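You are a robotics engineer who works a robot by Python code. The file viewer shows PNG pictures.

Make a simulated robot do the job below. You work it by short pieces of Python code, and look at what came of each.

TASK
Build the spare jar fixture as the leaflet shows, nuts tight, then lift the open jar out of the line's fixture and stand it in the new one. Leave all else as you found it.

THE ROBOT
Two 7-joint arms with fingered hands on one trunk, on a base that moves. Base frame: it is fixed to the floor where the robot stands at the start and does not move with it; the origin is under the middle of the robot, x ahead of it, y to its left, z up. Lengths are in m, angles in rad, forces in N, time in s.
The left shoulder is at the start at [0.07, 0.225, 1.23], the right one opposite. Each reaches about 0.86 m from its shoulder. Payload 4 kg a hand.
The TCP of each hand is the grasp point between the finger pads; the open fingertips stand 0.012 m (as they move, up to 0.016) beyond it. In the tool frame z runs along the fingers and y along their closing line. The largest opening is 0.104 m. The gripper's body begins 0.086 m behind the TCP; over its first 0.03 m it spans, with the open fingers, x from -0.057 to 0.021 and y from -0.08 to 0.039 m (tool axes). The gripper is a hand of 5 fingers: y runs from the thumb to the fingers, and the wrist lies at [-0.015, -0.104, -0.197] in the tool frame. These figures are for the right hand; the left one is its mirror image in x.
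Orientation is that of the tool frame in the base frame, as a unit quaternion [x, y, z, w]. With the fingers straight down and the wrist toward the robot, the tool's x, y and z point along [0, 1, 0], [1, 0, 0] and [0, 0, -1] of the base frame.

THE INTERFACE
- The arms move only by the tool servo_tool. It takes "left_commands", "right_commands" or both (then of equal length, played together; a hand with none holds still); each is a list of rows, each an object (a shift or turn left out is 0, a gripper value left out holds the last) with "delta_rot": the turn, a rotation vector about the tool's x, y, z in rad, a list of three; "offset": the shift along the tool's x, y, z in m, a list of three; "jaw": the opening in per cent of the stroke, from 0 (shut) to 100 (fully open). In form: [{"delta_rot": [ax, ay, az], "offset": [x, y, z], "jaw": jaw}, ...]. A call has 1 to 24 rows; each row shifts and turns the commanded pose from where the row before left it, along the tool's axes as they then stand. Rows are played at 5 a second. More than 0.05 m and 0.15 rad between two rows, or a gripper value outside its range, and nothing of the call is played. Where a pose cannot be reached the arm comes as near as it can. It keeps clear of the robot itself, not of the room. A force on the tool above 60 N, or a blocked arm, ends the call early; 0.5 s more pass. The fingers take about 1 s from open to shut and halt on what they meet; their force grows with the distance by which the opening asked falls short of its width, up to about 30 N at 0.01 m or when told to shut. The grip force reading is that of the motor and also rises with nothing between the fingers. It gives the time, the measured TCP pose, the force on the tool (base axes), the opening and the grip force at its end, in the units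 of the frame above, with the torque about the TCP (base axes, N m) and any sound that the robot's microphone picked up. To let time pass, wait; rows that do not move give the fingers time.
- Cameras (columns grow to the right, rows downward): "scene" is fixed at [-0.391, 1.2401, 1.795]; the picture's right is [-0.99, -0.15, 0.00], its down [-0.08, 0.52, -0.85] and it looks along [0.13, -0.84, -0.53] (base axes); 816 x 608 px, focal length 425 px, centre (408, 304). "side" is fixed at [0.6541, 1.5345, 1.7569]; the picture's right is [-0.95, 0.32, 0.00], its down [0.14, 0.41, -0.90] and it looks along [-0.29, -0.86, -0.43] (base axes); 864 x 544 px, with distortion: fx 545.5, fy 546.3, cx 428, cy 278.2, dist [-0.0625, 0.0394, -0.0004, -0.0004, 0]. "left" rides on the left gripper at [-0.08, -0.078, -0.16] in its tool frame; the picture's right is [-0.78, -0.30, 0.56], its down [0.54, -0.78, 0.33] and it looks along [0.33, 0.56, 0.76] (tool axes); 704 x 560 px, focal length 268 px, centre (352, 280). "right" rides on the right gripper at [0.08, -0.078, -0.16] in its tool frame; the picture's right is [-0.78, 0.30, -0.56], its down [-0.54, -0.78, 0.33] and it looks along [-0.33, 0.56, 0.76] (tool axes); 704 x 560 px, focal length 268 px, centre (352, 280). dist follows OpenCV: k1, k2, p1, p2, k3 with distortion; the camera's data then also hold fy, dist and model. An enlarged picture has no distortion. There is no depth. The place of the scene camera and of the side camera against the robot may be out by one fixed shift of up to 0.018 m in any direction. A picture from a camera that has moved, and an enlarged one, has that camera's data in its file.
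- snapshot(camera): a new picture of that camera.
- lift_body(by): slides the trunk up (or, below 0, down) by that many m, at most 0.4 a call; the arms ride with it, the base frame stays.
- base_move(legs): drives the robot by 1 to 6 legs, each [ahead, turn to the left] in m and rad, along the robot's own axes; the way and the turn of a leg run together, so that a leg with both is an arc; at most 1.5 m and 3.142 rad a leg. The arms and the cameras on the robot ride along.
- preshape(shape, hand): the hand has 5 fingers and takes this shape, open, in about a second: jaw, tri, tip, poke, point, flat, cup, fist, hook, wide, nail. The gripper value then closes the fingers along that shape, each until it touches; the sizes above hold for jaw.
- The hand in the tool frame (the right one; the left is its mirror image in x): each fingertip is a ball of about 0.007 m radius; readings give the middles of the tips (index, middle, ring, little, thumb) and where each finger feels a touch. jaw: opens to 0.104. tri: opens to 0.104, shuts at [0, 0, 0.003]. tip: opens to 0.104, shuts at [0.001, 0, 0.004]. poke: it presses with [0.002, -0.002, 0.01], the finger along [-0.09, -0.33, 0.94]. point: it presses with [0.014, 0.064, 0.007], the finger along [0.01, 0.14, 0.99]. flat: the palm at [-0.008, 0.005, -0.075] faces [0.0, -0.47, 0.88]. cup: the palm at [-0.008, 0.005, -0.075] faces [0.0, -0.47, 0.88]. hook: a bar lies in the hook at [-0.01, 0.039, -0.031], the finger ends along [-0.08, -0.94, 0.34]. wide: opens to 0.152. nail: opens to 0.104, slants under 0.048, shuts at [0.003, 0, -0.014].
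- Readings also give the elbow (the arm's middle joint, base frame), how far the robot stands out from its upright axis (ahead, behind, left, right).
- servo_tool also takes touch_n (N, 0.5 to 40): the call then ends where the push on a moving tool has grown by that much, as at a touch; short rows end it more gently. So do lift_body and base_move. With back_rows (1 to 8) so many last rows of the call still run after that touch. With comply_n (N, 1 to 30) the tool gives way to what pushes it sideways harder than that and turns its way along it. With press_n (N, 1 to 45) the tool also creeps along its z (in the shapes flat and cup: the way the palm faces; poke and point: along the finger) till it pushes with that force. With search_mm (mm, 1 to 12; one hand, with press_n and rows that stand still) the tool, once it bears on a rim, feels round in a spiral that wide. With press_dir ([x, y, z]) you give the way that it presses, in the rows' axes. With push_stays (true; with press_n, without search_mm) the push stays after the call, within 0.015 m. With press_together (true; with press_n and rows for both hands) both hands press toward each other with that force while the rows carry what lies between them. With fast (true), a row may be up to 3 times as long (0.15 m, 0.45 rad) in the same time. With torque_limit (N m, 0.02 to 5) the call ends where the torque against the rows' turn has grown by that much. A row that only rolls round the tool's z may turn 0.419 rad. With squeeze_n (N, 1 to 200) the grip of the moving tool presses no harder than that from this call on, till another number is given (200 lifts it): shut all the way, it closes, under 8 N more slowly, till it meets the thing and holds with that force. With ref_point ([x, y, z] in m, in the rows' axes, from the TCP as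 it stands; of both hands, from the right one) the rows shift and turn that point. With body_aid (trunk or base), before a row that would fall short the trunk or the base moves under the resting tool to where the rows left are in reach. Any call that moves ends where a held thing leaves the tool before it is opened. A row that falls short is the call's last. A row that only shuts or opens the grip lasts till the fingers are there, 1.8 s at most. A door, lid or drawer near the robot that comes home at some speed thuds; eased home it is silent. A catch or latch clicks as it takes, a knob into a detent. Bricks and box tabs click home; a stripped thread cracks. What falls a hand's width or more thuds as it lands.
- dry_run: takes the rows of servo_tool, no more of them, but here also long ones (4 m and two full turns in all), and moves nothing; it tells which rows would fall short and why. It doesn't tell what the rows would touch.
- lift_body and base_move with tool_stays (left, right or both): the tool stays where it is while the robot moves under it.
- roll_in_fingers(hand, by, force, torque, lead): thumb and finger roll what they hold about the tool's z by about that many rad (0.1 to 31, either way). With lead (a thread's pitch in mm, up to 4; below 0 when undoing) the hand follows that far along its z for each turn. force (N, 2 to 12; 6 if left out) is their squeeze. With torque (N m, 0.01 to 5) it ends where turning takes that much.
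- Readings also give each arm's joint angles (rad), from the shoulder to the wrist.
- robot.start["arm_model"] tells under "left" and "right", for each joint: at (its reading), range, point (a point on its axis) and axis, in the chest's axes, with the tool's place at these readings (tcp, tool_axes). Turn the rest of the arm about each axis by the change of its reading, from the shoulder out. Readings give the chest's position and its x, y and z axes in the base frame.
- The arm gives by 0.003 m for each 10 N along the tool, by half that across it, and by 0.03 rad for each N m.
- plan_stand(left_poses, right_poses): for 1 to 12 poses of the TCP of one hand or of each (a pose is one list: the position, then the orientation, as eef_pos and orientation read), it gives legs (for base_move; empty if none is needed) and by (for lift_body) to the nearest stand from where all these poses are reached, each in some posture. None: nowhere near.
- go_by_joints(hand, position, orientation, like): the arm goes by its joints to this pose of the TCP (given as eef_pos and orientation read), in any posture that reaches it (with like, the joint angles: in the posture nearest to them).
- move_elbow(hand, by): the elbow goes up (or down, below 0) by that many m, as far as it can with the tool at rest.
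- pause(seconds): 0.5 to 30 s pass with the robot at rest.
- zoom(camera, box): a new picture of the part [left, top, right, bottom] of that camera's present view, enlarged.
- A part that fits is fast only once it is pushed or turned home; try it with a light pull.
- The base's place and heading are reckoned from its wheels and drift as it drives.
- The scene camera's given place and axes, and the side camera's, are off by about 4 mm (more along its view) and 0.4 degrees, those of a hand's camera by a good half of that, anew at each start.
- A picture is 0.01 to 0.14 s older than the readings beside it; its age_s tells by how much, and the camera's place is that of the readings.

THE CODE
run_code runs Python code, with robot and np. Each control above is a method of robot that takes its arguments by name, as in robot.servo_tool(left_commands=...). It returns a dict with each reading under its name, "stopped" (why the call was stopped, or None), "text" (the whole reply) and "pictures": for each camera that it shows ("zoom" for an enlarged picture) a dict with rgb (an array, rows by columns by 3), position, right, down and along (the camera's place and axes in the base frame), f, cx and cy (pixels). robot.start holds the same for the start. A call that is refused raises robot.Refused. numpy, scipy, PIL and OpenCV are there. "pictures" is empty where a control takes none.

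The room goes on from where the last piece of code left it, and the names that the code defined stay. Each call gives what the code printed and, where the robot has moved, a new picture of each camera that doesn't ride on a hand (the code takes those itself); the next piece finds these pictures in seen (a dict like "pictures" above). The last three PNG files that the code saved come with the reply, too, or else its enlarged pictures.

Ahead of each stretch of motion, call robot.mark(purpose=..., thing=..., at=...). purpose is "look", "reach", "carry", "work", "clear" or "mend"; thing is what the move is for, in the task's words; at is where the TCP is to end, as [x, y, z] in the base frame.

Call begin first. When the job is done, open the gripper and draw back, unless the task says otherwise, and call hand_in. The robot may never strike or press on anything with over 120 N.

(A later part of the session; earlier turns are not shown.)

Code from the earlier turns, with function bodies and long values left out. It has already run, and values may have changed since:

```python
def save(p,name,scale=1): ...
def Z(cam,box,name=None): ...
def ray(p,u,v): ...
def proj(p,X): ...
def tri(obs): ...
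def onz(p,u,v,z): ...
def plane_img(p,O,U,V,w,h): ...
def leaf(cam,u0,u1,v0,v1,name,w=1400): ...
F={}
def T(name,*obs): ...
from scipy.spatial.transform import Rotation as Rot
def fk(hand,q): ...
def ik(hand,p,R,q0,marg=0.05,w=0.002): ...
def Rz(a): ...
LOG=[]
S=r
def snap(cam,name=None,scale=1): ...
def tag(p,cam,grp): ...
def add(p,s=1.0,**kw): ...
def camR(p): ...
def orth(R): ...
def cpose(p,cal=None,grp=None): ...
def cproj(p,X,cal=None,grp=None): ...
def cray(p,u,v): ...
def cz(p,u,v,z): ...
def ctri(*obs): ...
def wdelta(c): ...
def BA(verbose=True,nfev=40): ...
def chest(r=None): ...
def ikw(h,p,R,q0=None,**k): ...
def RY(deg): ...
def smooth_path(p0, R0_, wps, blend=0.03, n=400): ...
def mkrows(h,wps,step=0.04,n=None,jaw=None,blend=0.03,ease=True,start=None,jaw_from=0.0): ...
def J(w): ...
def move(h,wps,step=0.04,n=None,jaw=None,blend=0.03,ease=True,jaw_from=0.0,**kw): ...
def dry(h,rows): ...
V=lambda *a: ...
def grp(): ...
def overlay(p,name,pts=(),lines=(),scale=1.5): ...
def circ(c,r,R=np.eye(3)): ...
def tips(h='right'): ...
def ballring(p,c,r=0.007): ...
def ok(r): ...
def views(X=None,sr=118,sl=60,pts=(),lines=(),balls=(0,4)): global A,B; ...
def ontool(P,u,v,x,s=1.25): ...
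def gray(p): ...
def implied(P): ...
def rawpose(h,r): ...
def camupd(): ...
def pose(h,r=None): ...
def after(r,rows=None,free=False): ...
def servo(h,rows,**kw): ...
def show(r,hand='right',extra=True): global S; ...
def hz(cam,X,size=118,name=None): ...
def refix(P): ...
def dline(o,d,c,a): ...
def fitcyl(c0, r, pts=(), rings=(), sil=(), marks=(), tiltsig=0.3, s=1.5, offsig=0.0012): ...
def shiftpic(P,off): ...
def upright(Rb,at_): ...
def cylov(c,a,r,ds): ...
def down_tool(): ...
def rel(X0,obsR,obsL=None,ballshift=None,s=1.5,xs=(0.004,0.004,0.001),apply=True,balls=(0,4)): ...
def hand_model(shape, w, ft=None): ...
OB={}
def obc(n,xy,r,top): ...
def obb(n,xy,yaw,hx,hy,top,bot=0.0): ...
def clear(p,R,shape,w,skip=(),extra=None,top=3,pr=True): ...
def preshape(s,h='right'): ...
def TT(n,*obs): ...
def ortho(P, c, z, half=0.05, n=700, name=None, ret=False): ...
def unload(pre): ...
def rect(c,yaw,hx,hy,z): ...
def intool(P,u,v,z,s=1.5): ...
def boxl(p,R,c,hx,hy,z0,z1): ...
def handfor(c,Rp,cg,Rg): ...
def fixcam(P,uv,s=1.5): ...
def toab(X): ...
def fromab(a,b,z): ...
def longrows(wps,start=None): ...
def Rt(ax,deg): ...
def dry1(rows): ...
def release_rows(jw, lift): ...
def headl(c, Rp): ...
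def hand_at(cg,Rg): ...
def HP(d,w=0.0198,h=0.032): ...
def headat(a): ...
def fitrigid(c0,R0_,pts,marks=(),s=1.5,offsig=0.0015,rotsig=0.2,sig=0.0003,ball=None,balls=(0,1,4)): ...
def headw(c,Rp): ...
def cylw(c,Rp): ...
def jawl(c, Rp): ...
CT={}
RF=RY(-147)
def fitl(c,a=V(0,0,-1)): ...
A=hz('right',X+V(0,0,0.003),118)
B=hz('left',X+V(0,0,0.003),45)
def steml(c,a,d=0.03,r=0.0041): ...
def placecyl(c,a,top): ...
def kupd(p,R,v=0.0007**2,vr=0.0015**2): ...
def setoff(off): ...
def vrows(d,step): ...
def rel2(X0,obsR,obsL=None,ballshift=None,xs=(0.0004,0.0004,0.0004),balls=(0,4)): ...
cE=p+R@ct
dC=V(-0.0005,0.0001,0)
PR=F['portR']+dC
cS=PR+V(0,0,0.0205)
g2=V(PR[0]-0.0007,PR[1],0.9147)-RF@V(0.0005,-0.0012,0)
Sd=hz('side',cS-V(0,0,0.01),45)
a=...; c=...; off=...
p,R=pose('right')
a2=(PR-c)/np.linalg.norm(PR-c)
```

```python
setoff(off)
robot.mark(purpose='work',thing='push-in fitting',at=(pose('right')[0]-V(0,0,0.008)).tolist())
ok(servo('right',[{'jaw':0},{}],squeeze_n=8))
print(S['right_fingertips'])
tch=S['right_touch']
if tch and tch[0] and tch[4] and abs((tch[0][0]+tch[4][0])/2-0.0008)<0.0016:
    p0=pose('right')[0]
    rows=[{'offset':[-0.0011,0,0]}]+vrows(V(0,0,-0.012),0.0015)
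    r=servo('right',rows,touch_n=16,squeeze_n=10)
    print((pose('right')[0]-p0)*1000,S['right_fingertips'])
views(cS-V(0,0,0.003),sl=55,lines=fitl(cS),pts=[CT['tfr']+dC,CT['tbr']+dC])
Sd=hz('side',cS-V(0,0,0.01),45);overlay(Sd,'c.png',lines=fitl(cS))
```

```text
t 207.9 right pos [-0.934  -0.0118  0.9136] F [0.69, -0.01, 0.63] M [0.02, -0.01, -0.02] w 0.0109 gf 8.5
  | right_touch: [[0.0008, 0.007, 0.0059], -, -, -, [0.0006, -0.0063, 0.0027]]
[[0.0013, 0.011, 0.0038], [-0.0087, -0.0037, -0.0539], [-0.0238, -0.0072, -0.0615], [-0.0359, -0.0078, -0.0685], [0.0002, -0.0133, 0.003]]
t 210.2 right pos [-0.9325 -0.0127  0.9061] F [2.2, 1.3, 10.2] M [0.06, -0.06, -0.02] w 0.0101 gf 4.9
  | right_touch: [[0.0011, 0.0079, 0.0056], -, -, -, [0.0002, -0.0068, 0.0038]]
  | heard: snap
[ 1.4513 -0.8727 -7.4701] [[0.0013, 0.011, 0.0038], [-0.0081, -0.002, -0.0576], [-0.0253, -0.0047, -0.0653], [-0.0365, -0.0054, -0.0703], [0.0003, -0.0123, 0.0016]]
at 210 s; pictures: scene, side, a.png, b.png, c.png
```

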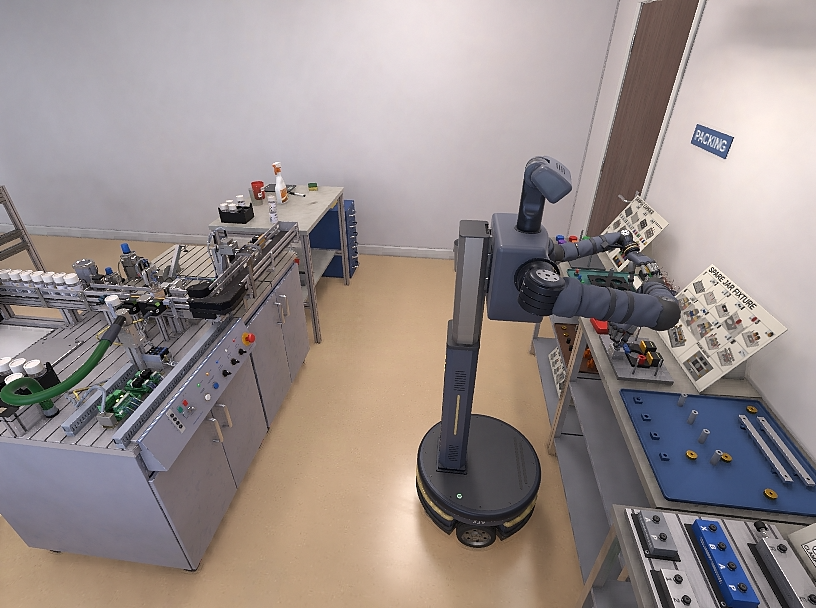

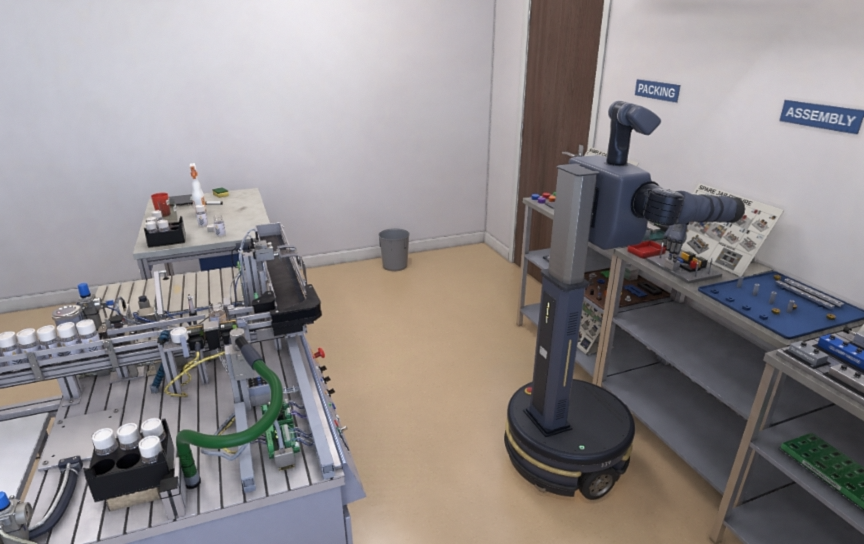

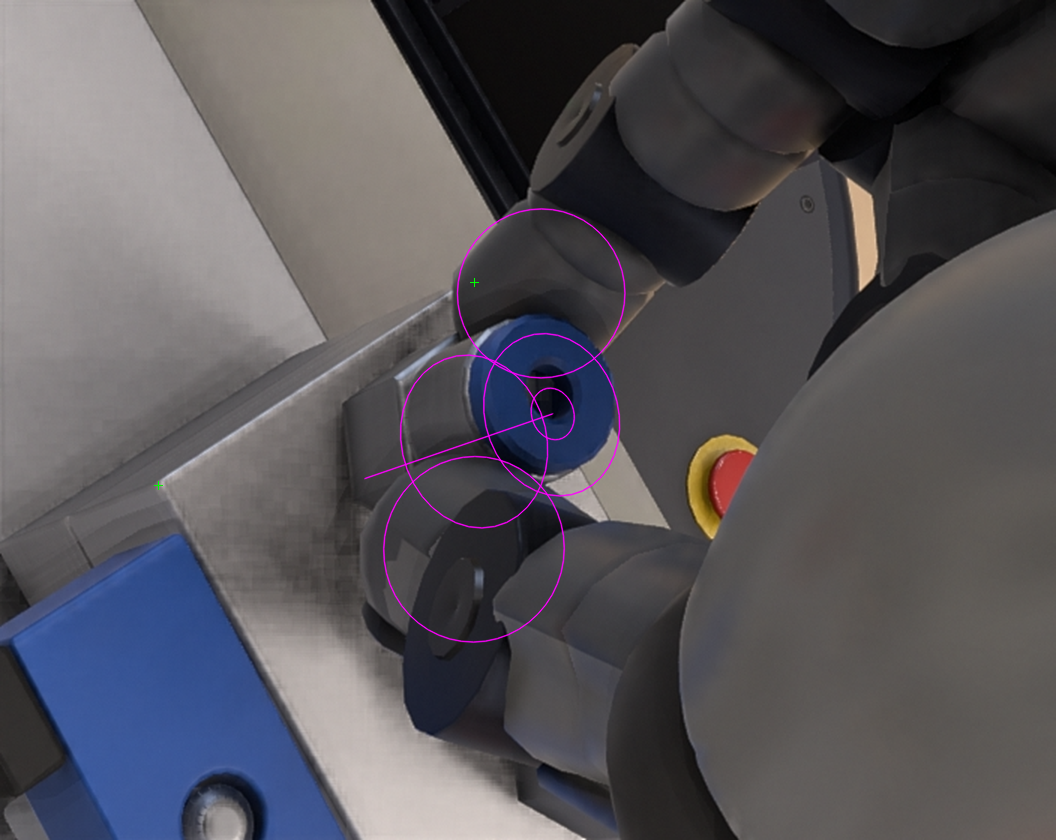

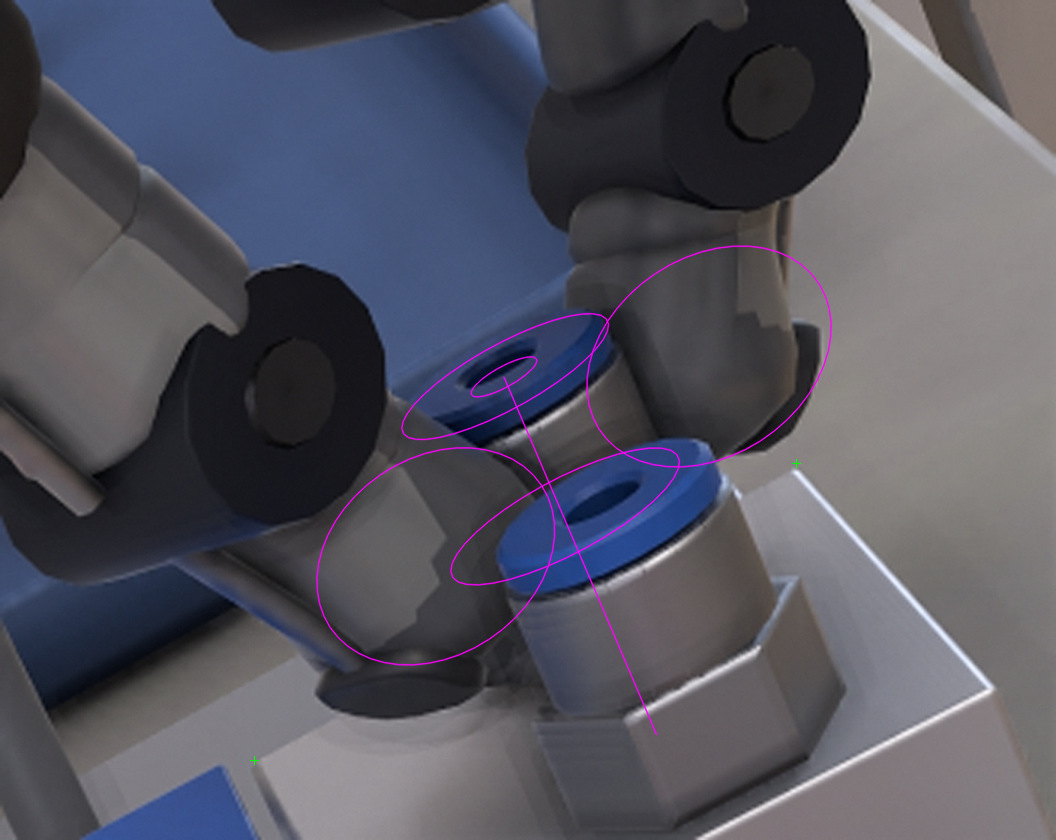

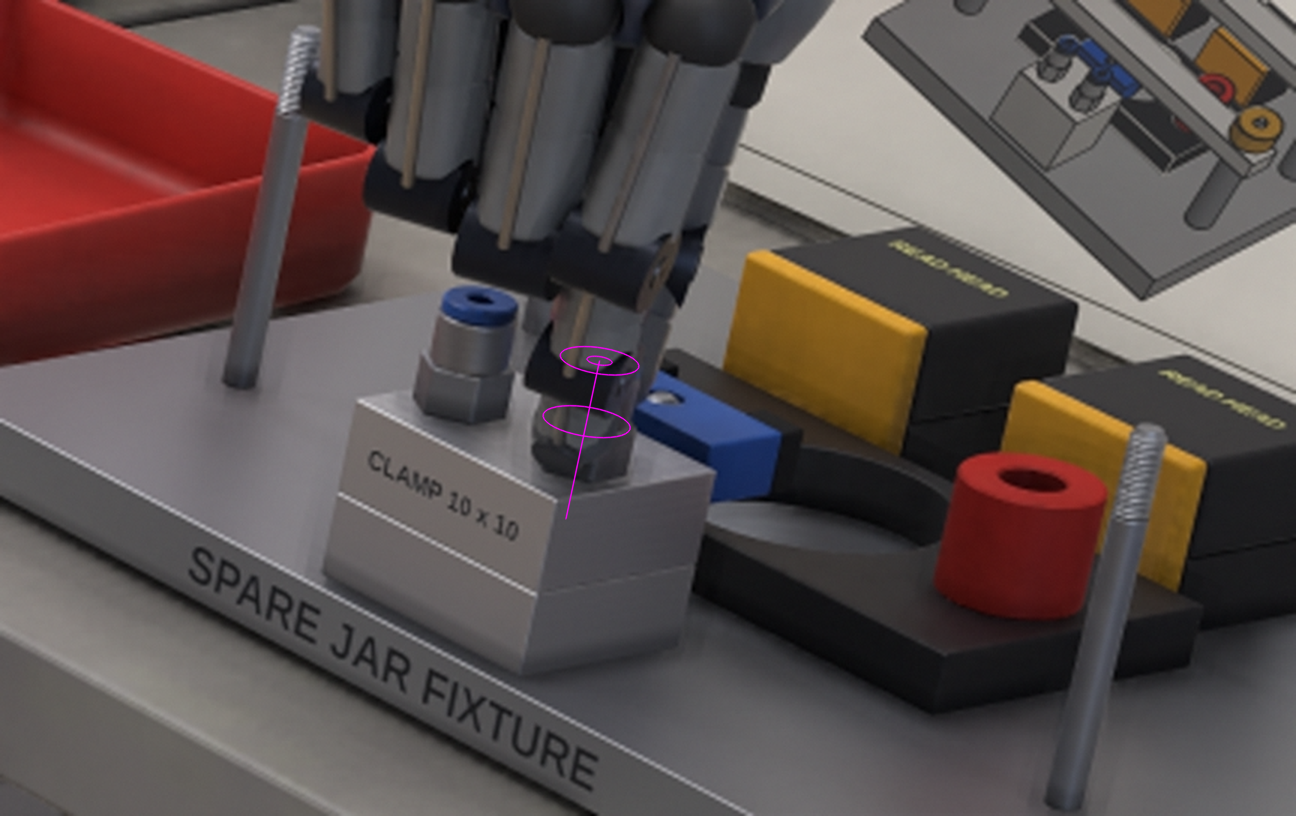

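```python
for L_ in LOG:
    if L_.get('right_shape')=='tri' and (L_['time']<22 or L_.get('right_touch')): print(L_['time'],L_['right_gripper_width'],L_['right_grip_force'],L_['right_fingertips'][0],L_['right_fingertips'][1],L_['right_fingertips'][4],L_.get('right_touch'))
X=(F['sp2']+F['sp3'])/2-V(0,0,0.02)
Ss=hz('side',X,110);Sc=hz('scene',X,110)
def spl(c,a=V(0,0,-1),r=0.008,L=0.044):
    e1=np.cross(a,[1,0,0]);e1/=np.linalg.norm(e1);e2=np.cross(a,e1);t=np.linspace(0,2*np.pi,37)
    ring=lambda d,r:[c+a*d+r*(np.cos(x)*e1+np.sin(x)*e2) for x in t]
    return [ring(0,r),ring(0,0.004),ring(L,r),[c,c+a*L]]
ln=sum([spl(F['sp%d'%i]) for i in (1,2,3,4)],[])
overlay(Ss,'a.png',lines=ln);overlay(Sc,'b.png',lines=ln)
```

```text
11.3 0.1022 0.1 [0.0089, 0.0579, 0.003] [-0.0085, 0.0589, 0.0034] [0.0, -0.0597, 0.002] None
15.4 0.0322 0.0 [0.0081, 0.0223, 0.0044] [-0.0082, 0.0227, 0.0042] [0.0, -0.024, 0.0029] None
16.9 0.0216 0.0 [0.0095, 0.0186, 0.0039] [-0.0094, 0.0172, 0.0041] [0.0001, -0.0191, 0.0033] None
18.6 0.0 20.2 [0.0081, 0.0004, 0.0016] [-0.0085, 0.003, 0.0013] [0.0003, 0.0019, 0.0001] None
19.8 0.0 20.1 [0.0081, 0.0004, 0.0016] [-0.0077, 0.0019, 0.0013] [-0.0004, -0.0002, 0.0006] None
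69.8 0.0662 0.2 [0.0095, 0.0411, 0.0047] [-0.0089, 0.0409, 0.004] [0.0006, -0.041, 0.0024] [None, [-0.0133, 0.0398, 0.0118], None, None, None]
70.9 0.0534 14.1 [0.0093, 0.0334, 0.0039] [-0.0086, 0.0339, 0.0043] [0.0002, -0.0338, 0.0031] [[0.0098, 0.0291, 0.0038], [-0.0092, 0.0285, 0.0038], None, None, [-0.0004, -0.0303, 0.0034]]
75.3 0.0511 13.8 [0.009, 0.032, 0.0046] [-0.0086, 0.0339, 0.0043] [-0.0013, -0.0337, 0.0031] [[0.0089, 0.0286, 0.0036], [-0.0092, 0.0296, 0.0038], None, None, [-0.0009, -0.0287, 0.0032]]
76.2 0.0514 14.7 [0.009, 0.032, 0.0046] [-0.0086, 0.0339, 0.0043] [-0.0001, -0.0334, 0.0028] [[0.0094, 0.0286, 0.004], [-0.009, 0.0295, 0.0039], None, None, [-0.0005, -0.0287, 0.0025]]
77.3 0.0512 13.5 [0.009, 0.032, 0.0046] [-0.0098, 0.0329, 0.004] [-0.0001, -0.0334, 0.0028] [[0.0086, 0.0291, 0.0035], [-0.0081, 0.0286, 0.0049], None, None, [-0.0007, -0.0295, 0.0032]]
78.0 0.0511 13.9 [0.009, 0.032, 0.0046] [-0.0096, 0.0345, 0.0035] [-0.0001, -0.0334, 0.0028] [[0.0081, 0.0295, 0.0039], [-0.0086, 0.029, 0.0044], None, None, [0.0003, -0.0288, 0.0033]]
79.3 0.051 13.7 [0.009, 0.032, 0.0046] [-0.0081, 0.0329, 0.004] [-0.0004, -0.035, 0.0035] [[0.0091, 0.0293, 0.004], [-0.0072, 0.0291, 0.0039], None, None, [0.0002, -0.0289, 0.0029]]
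80.4 0.0512 14.1 [0.0098, 0.0336, 0.0042] [-0.0081, 0.0329, 0.004] [0.0012, -0.0345, 0.0033] [[0.0103, 0.0285, 0.0038], [-0.0077, 0.0287, 0.0036], None, None, [0.001, -0.029, 0.003]]
81.9 0.0484 22.3 [0.0086, 0.0335, 0.0042] [-0.0081, 0.0329, 0.004] [0.0012, -0.0345, 0.0033] [[0.009, 0.0292, 0.0041], [-0.0081, 0.028, 0.0038], None, None, [0.0013, -0.0295, 0.003]]
83.3 0.0479 22.1 [0.0086, 0.0335, 0.0042] [-0.0085, 0.0326, 0.0021] [0.0012, -0.0345, 0.0033] [[0.0095, 0.0278, 0.0045], [-0.0101, 0.0297, 0.0061], None, None, [-0.0004, -0.0311, 0.0049]]
89.3 0.0238 1.1 [0.0082, 0.0159, 0.0024] [-0.0081, 0.0185, 0.0031] [-0.0018, -0.0182, 0.0015] [[0.009, 0.0158, 0.0118], [-0.0133, 0.015, 0.0112], None, None, [0.0017, -0.0214, 0.0123]]
95.7 0.0187 11.8 [0.0086, 0.014, 0.0031] [-0.0085, 0.015, 0.0035] [-0.0002, -0.0162, 0.0021] [[0.0069, 0.0098, 0.004], [-0.0068, 0.0104, 0.0037], None, None, [0.001, -0.0116, 0.0017]]
98.8 0.017 11.9 [0.0092, 0.0136, 0.003] [-0.0094, 0.0152, 0.0041] [-0.0011, -0.0162, 0.0031] [[0.0064, 0.0111, 0.0037], [-0.006, 0.0115, 0.0027], None, None, [-0.0009, -0.0121, 0.0028]]
101.1 0.0181 11.9 [0.0088, 0.0141, 0.0045] [-0.0093, 0.0136, 0.0034] [-0.0016, -0.0164, 0.0017] [[0.0062, 0.0098, 0.0047], [-0.0066, 0.0105, 0.0034], None, None, [0.0006, -0.0106, 0.0023]]
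102.4 0.0174 18.0 [0.0088, 0.0141, 0.0045] [-0.0093, 0.0136, 0.0034] [-0.0016, -0.0164, 0.0017] [[0.0056, 0.0098, 0.0022], [-0.0064, 0.0105, 0.0042], None, None, [0.0001, -0.0117, 0.0019]]
110.1 0.0341 15.9 [0.009, 0.0225, 0.0041] [-0.0091, 0.0245, 0.0026] [0.0003, -0.0262, 0.0025] [[0.0089, 0.0194, 0.0035], [-0.0083, 0.0194, 0.0031], None, None, [0.0, -0.0214, 0.0031]]
115.3 0.0338 16.4 [0.0084, 0.0232, 0.0041] [-0.0083, 0.0237, 0.004] [-0.0016, -0.026, 0.0026] [[0.0076, 0.019, 0.0041], [-0.0089, 0.0187, 0.0049], None, None, [-0.0003, -0.0206, 0.0031]]
116.4 0.0338 15.6 [0.0084, 0.0232, 0.0041] [-0.0083, 0.0237, 0.004] [-0.0016, -0.026, 0.0026] [[0.0083, 0.0195, 0.004], [-0.009, 0.0191, 0.0039], None, None, [-0.0007, -0.0212, 0.0032]]
117.7 0.0338 15.5 [0.0095, 0.0229, 0.004] [-0.0092, 0.0242, 0.0031] [-0.0004, -0.026, 0.0029] [[0.0073, 0.0194, 0.0041], [-0.0091, 0.0194, 0.0034], None, None, [0.0, -0.0212, 0.0025]]
118.8 0.0344 19.7 [0.008, 0.0231, 0.004] [-0.0083, 0.0233, 0.004] [-0.0011, -0.0258, 0.0017] [[0.0076, 0.0192, 0.0039], [-0.0092, 0.0191, 0.0033], None, None, [-0.0008, -0.0212, 0.0015]]
127.4 0.0341 16.0 [0.0099, 0.0258, 0.0041] [-0.0091, 0.0239, 0.0037] [-0.0004, -0.0249, 0.0022] [[0.0088, 0.0201, 0.0039], [-0.0085, 0.0202, 0.0042], None, None, [0.0002, -0.0197, 0.0035]]
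130.8 0.034 15.7 [0.0089, 0.0244, 0.0045] [-0.0091, 0.0239, 0.0037] [-0.0004, -0.0249, 0.0022] [[0.0093, 0.0199, 0.0043], [-0.0098, 0.0196, 0.0041], None, None, [-0.0004, -0.0198, 0.0032]]
131.4 0.034 16.2 [0.0089, 0.0244, 0.0045] [-0.0091, 0.0239, 0.0037] [-0.0004, -0.0249, 0.0022] [[0.0093, 0.0205, 0.0043], [-0.0097, 0.0198, 0.0048], None, None, [-0.0011, -0.0205, 0.0032]]
132.9 0.0343 15.6 [0.0089, 0.0244, 0.0045] [-0.0093, 0.024, 0.0026] [-0.0004, -0.0249, 0.0022] [[0.0096, 0.0202, 0.0031], [-0.0089, 0.019, 0.0027], None, None, [0.0, -0.0196, 0.0024]]
141.4 0.0414 18.1 [0.0084, 0.0283, 0.0044] [-0.0087, 0.029, 0.0046] [0.0005, -0.0288, 0.0032] [[0.0083, 0.0241, 0.0046], [-0.0088, 0.0242, 0.0047], None, None, [-0.0002, -0.0239, 0.003]]
144.5 0.0407 17.9 [0.0084, 0.0283, 0.0044] [-0.0087, 0.029, 0.0046] [0.0005, -0.0288, 0.0032] [[0.0087, 0.0241, 0.0046], [-0.0091, 0.024, 0.0045], None, None, [-0.0008, -0.0234, 0.0033]]
145.3 0.0406 18.0 [0.0084, 0.0283, 0.0044] [-0.0087, 0.029, 0.0046] [0.0005, -0.0288, 0.0032] [[0.0085, 0.0237, 0.0041], [-0.0093, 0.0238, 0.0043], None, None, [0.0002, -0.0238, 0.0026]]
147.1 0.0412 17.8 [0.0095, 0.0281, 0.0044] [-0.0093, 0.0283, 0.0025] [0.0005, -0.0288, 0.0032] [[0.0088, 0.024, 0.0036], [-0.0086, 0.024, 0.0028], None, None, [0.0004, -0.0234, 0.0024]]
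at 210 s; pictures: a.png, b.png
```

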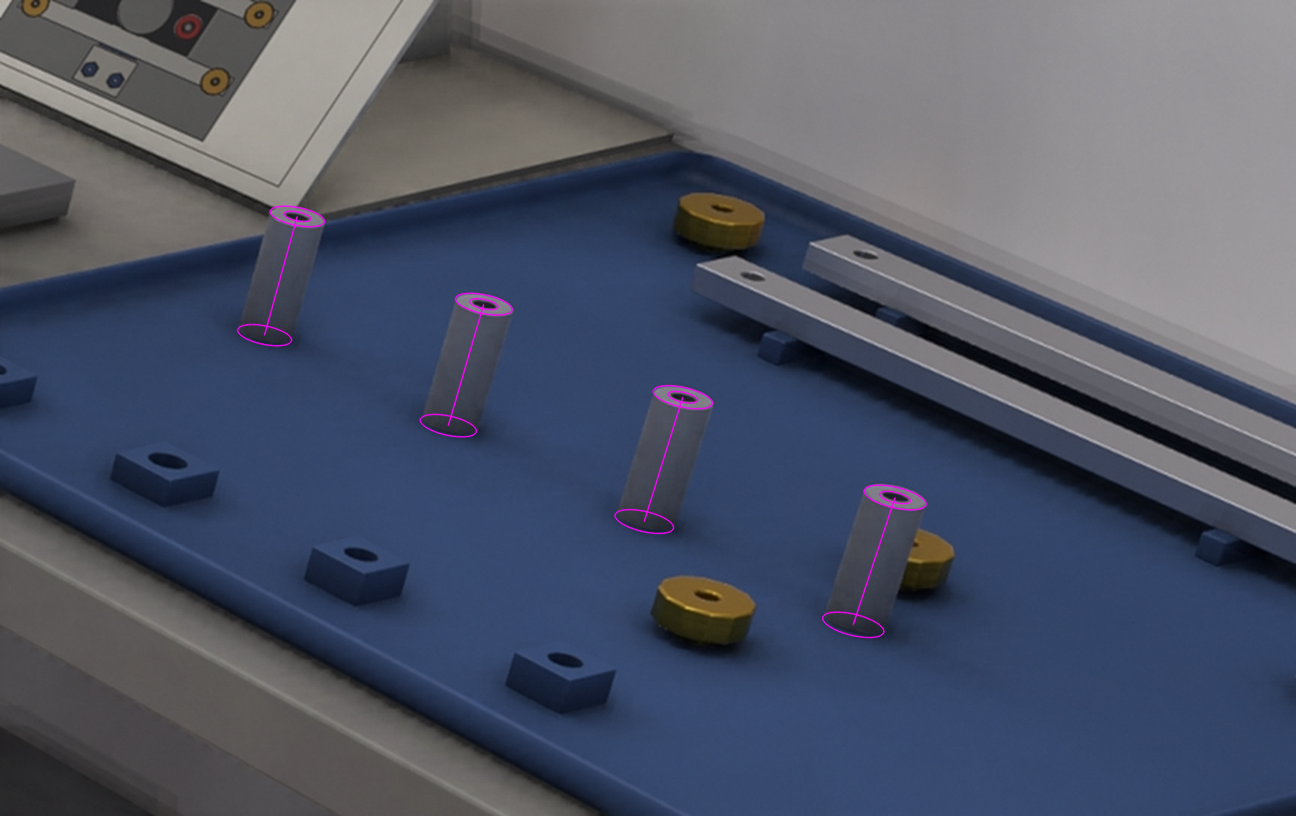

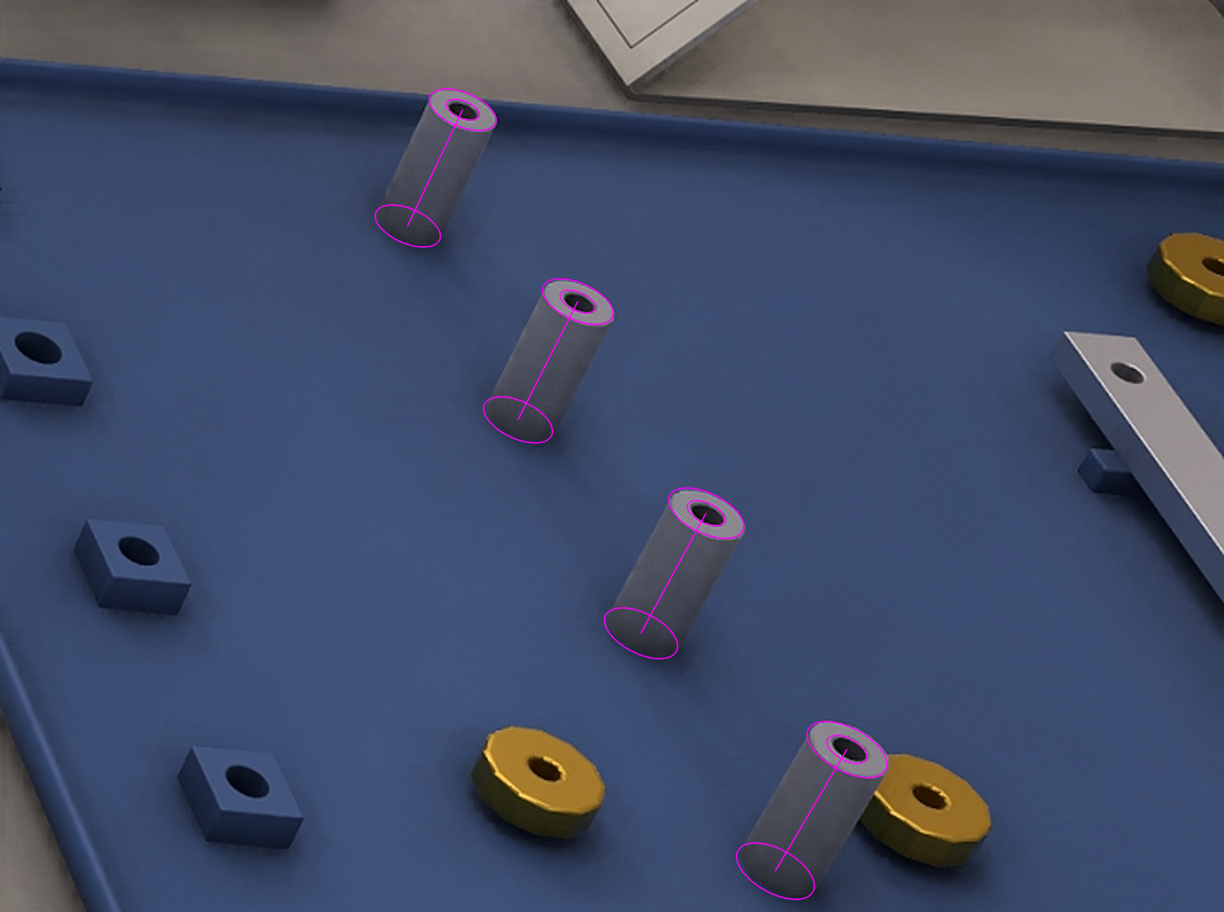

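```python
OB['fitR']=('c',PR[:2],0.008,PR[2]+0.0205)
robot.mark(purpose='clear',thing='push-in fitting',at=(pose('right')[0]+V(0,0,0.07)).tolist())
ok(servo('right',release_rows(0.022,0.0045)))
p,R=pose('right');RS=RY(-125)
ok(move('right',[(p+V(0,0,0.04),R),(p+V(-0.01,0.03,0.075),RY(-140))],step=0.04))
preshape('tri')
def gsp(X): return X-V(0,0,0.003)-RS@V(0.0005,0.0012,0)
X=F['sp1'];g=gsp(X)
robot.mark(purpose='reach',thing='spacer',at=g.tolist())
ok(move('right',[(g+V(0.03,-0.03,0.085),RS),(g+V(0,0,0.05),RS),(g+V(0,0,0.019),RS)],step=0.03,jaw=J(0.028)))
print(S['right_fingertips'])
views(X+V(0,0,0.003),sl=45,lines=spl(X),balls=(0,1,4))
Sd=hz('side',fromab(0,-0.06,0.04),50);overlay(Sd,'c.png')
```

```text
t 211.9 right pos [-0.9332 -0.0123  0.9051] F [0.2, -0.3, -1.2] M [0.02, 0.01, -0.02] w 0.0218 gf 0.2
t 213.4 right pos [-0.9435  0.0174  0.9814] F [-0.8, 0.3, -0.8] M [0.01, 0.02, -0.02] w 0.022 gf 0.1
  err mm [-0.3 -0.3  1.3] deg [ 0.07 -0.03 -0.14]
t 214.3 right pos [-0.9435  0.0172  0.9816] F [0.4, 0.2, -0.4] M [0.02, -0.01, 0.0] w 0.1001 gf 0.1
[[0.0076, 0.0578, 0.0028], [-0.0087, 0.0532, 0.0045], [-0.0246, -0.0079, -0.055], [-0.0363, -0.0076, -0.0617], [-0.0007, -0.0581, 0.0019]]
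t 216.9 right pos [-1.0756  0.1862  0.9051] F [0.6, -0.1, -0.6] M [-0.03, -0.03, -0.02] w 0.0283 gf 0.1
  err mm [-0.2 -1.9  0. ] deg [0.04 0.05 0.2 ]
[[0.0089, 0.0215, 0.0042], [-0.0093, 0.0205, 0.0036], [-0.0256, -0.0068, -0.0553], [-0.0371, -0.0079, -0.0607], [-0.0001, -0.0222, 0.0031]]
at 217 s; pictures: scene, side, a.png, b.png, c.png
```

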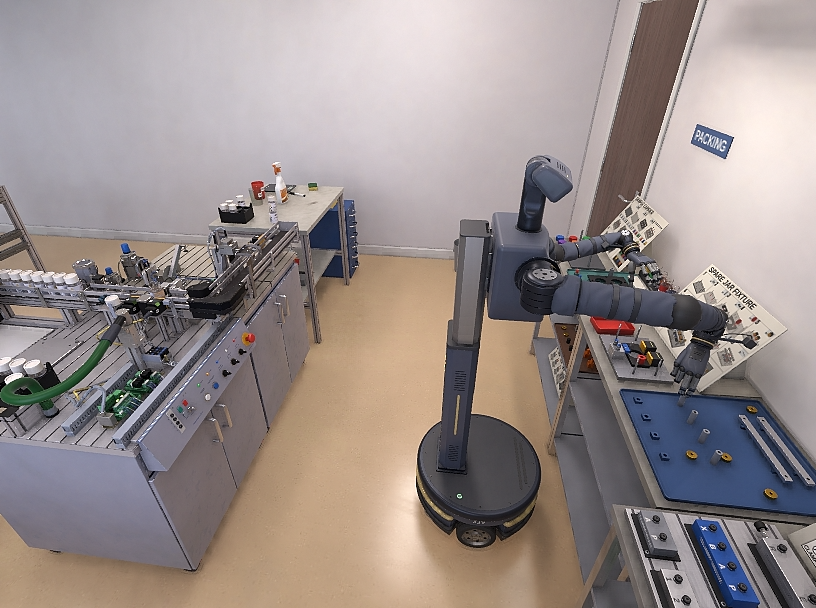

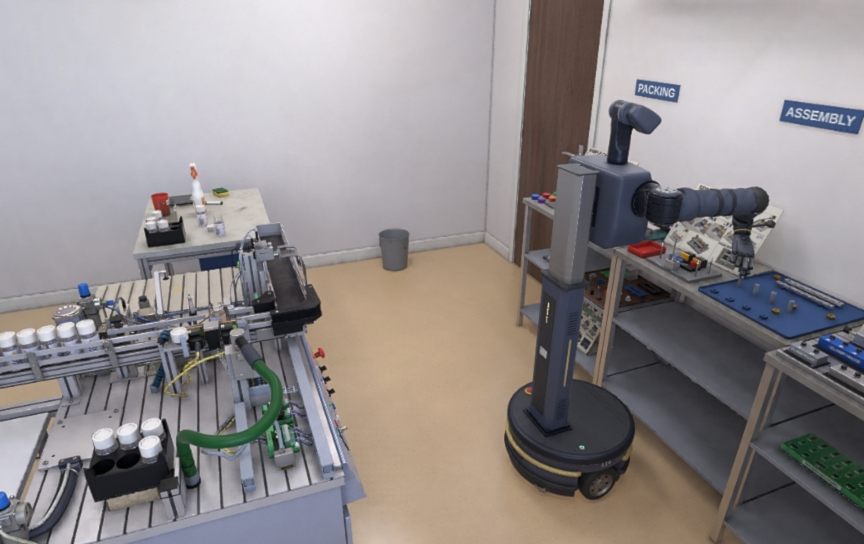

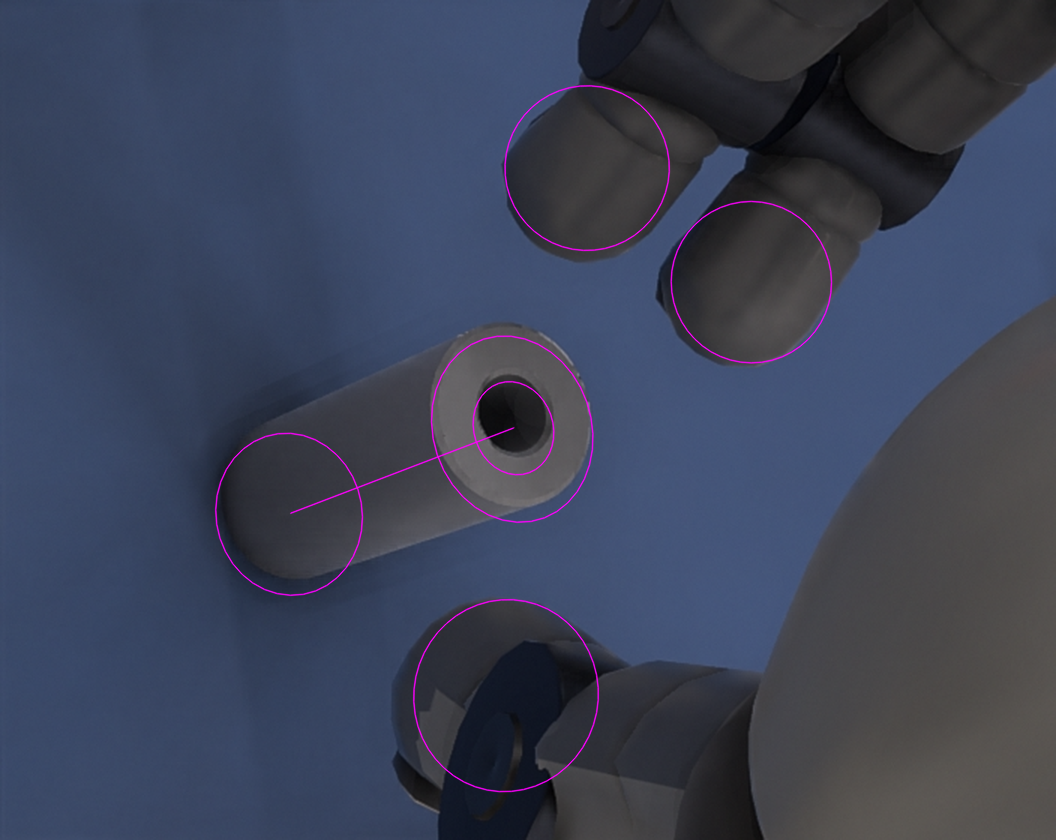

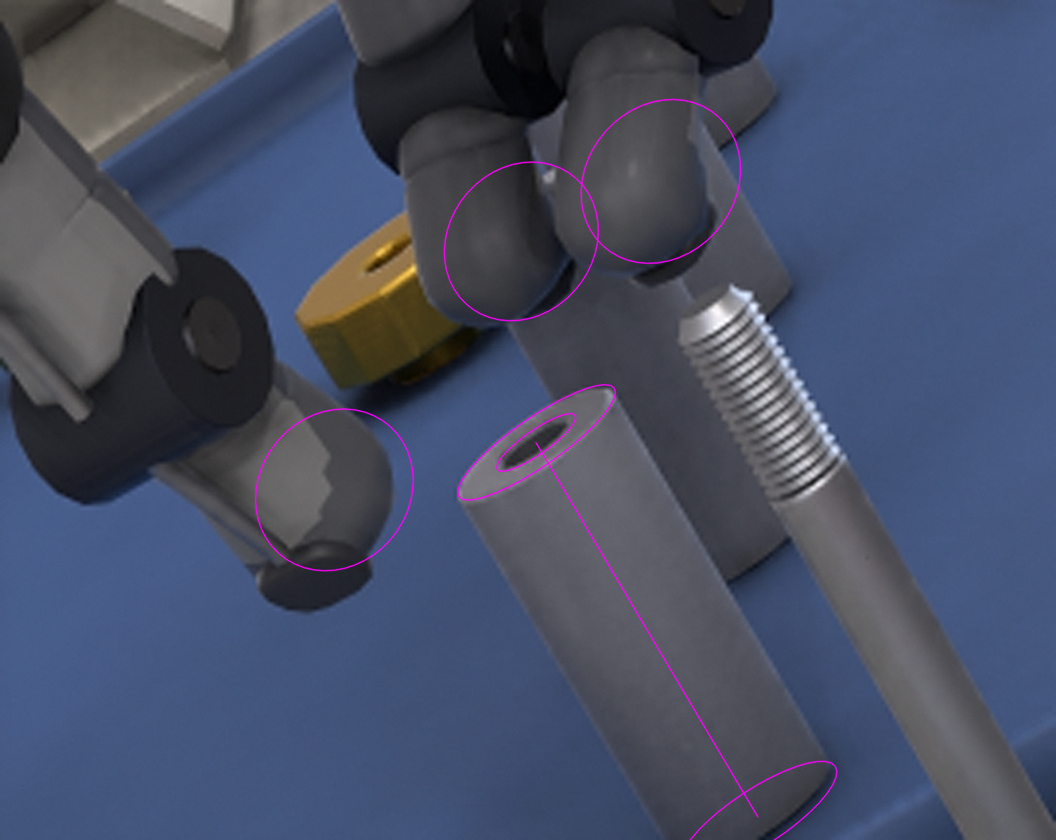

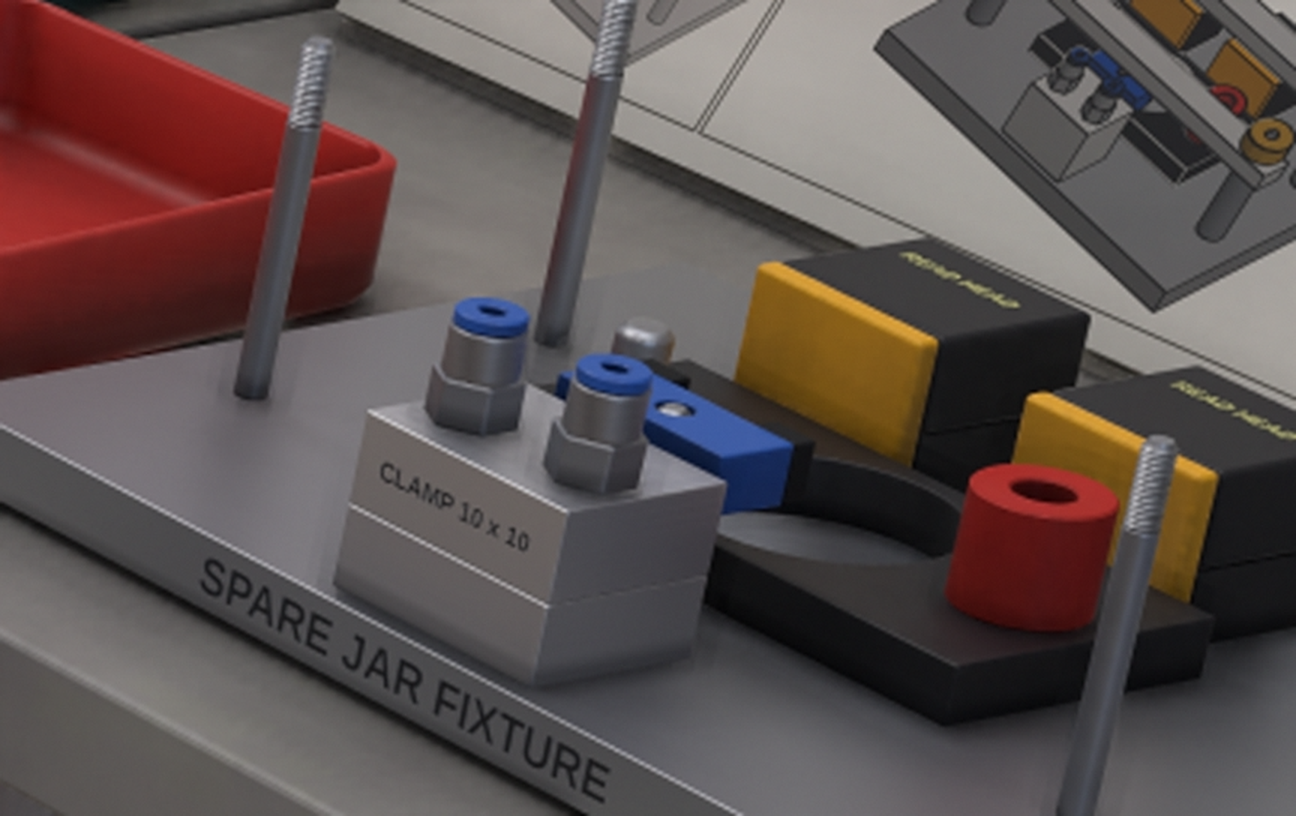

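```python
Xs=rel2(F['sp1'],(513,414),(536,443),ballshift=(-18,5),balls=(0,1,4))
g=gsp(Xs)
robot.mark(purpose='reach',thing='spacer',at=g.tolist())
ok(move('right',[(g+V(0,0,0.013),RS),(g,RS)],step=0.008,blend=0.004))
ok(servo('right',[{'jaw':0},{},{}],squeeze_n=7))
print(S['right_fingertips'])
views(Xs-V(0,0,0.01),sl=45,lines=spl(Xs),balls=(0,1,4))
```

```text
X [-1.0752  0.1894  0.889 ] dX mm [-0.1  0.1 -0.1] off mm [-1.  -1.2  0.9] X in tool [0.0014 0.0044 0.0171]
t 218.3 right pos [-1.0758  0.1887  0.8855] F [0.3, -0.4, 0.6] M [0.02, -0.02, 0.04] w 0.0283 gf 0.0
  err mm [-0.3  0.5 -0.5] deg [0.02 0.16 0.25]
t 220.0 right pos [-1.0759  0.189   0.8853] F [0.34, -0.08, 0.21] M [0.0, 0.01, -0.01] w 0.0089 gf 5.6
  | right_touch: [[0.0055, 0.0066, 0.0047], [-0.0043, 0.0068, 0.005], -, -, [0.0007, -0.0061, 0.0026]]
[[0.0087, 0.0098, 0.0037], [-0.007, 0.01, 0.0042], [-0.0248, -0.0074, -0.0579], [-0.0367, -0.0081, -0.0652], [0.0012, -0.0124, 0.0024]]
at 220 s; pictures: scene, side, a.png, b.png
```

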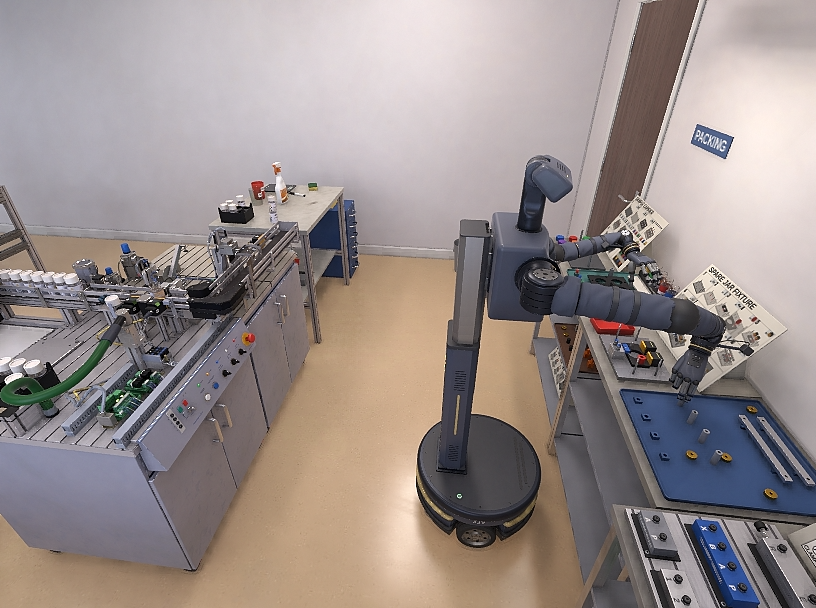

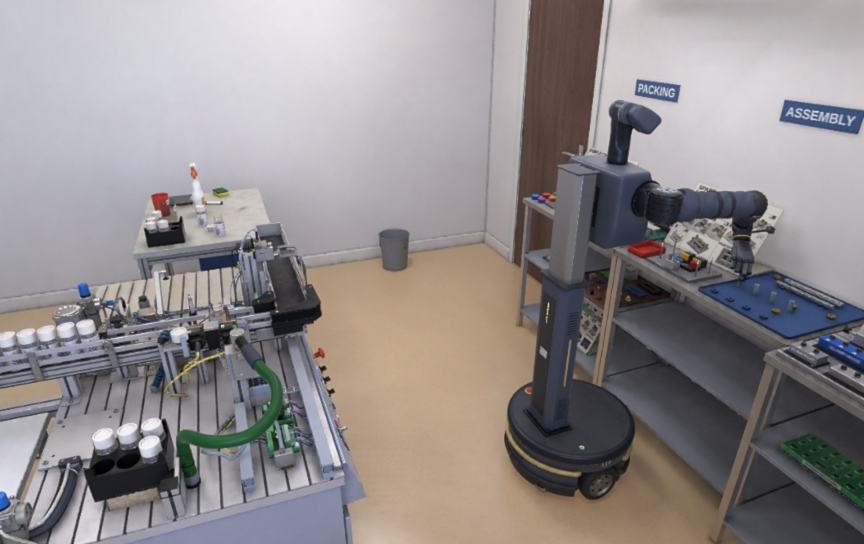

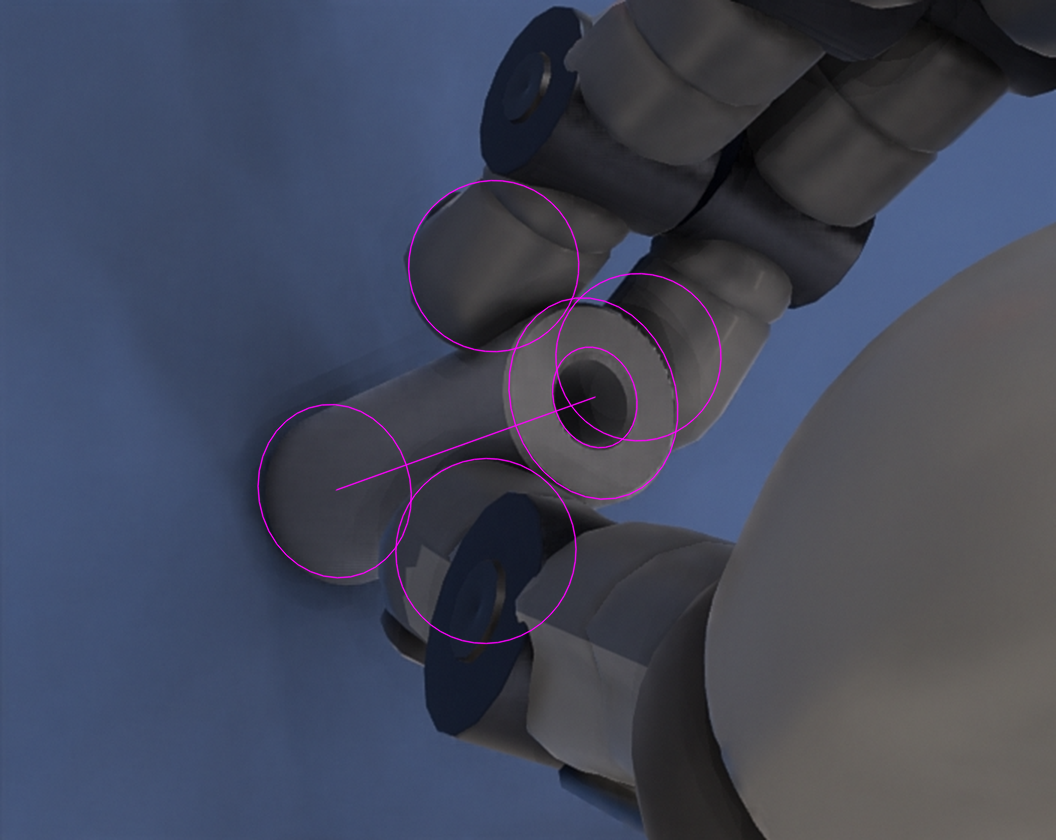

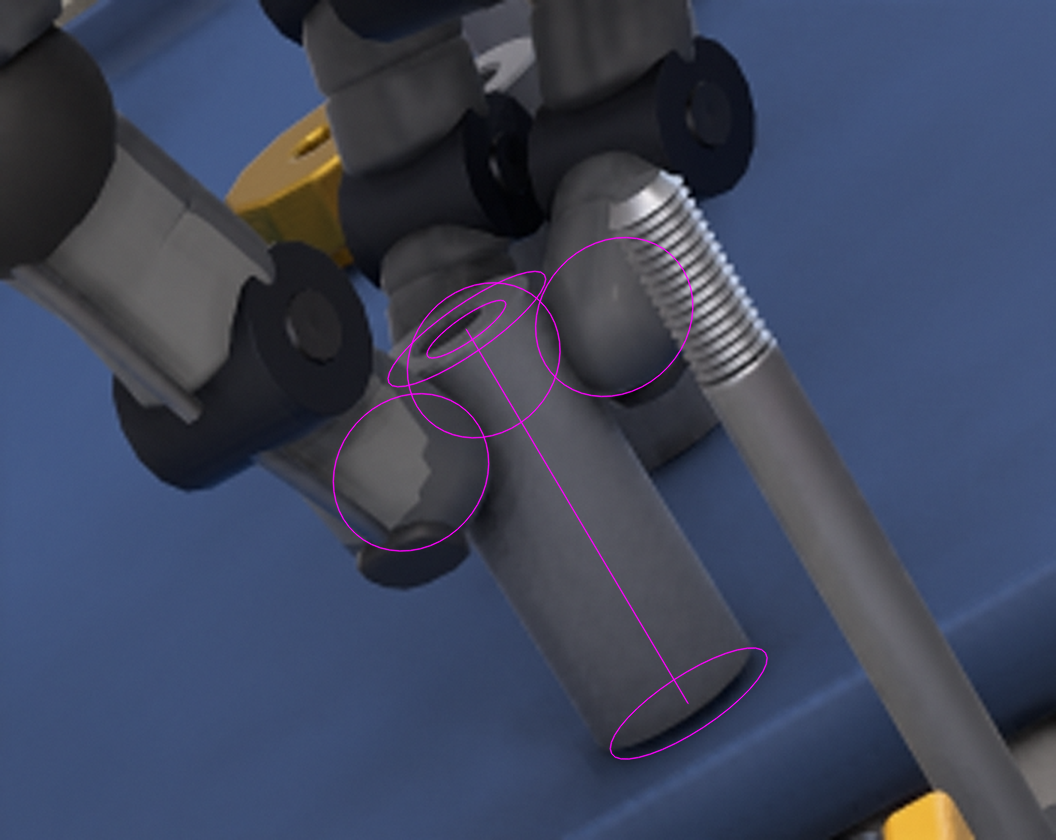

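```python
p,R=pose('right');ct=R.T@(Xs-p)
def carry_sp(stud):
    global cE,Sd
    p,R=pose('right');T=F[stud]
    ph=T+V(0,0,0.0485)-RS@ct
    robot.mark(purpose='carry',thing='spacer',at=ph.tolist())
    d=(ph-p)[:2];d=d/np.linalg.norm(d)
    ok(move('right',[(p+V(0,0,0.06),R),(V(*(p[:2]+d*0.04),0.995),RS),(V(*(ph[:2]-d*0.02),0.997),RS),(ph,RS)],step=0.04,blend=0.03))
    p,R=pose('right');cE=p+R@ct
    look_sp(stud)
def look_sp(stud):
    global A,B,Sd
    T=F[stud];ln=spl(cE)+[[T,T-V(0,0,0.03)]]
    A=hz('right',cE-V(0,0,0.035),118);overlay(A,'a.png',lines=ln,pts=[T,T-V(0,0,0.0695)])
    B=hz('left',cE-V(0,0,0.032),100 if 'L' in stud else 60);overlay(B,'b.png',lines=ln,pts=[T])
    Sd=hz('side',cE-V(0,0,0.032),45);overlay(Sd,'c.png',lines=ln,pts=[T])
carry_sp('studBL')
```

```text
t 222.5 right pos [-1.05   -0.0428  0.9965] F [0.6, 0.5, 0.1] M [-0.02, 0.01, 0.02] w 0.0059 gf 6.9
  | right_touch: [[0.0051, 0.0054, 0.0033], [-0.0048, 0.0065, 0.004], -, -, [0.0006, -0.0056, 0.0032]]
  | right hand out of reach, approached as far as the arm can: row 10 (row 10: the arm would meet the robot's body; short by 0.023 m and 0.0 rad)
  err mm [-10.2  83.   25.4] deg [ 0.07 -0.2  -0.24]
at 223 s; pictures: scene, side, a.png, b.png, c.png
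```

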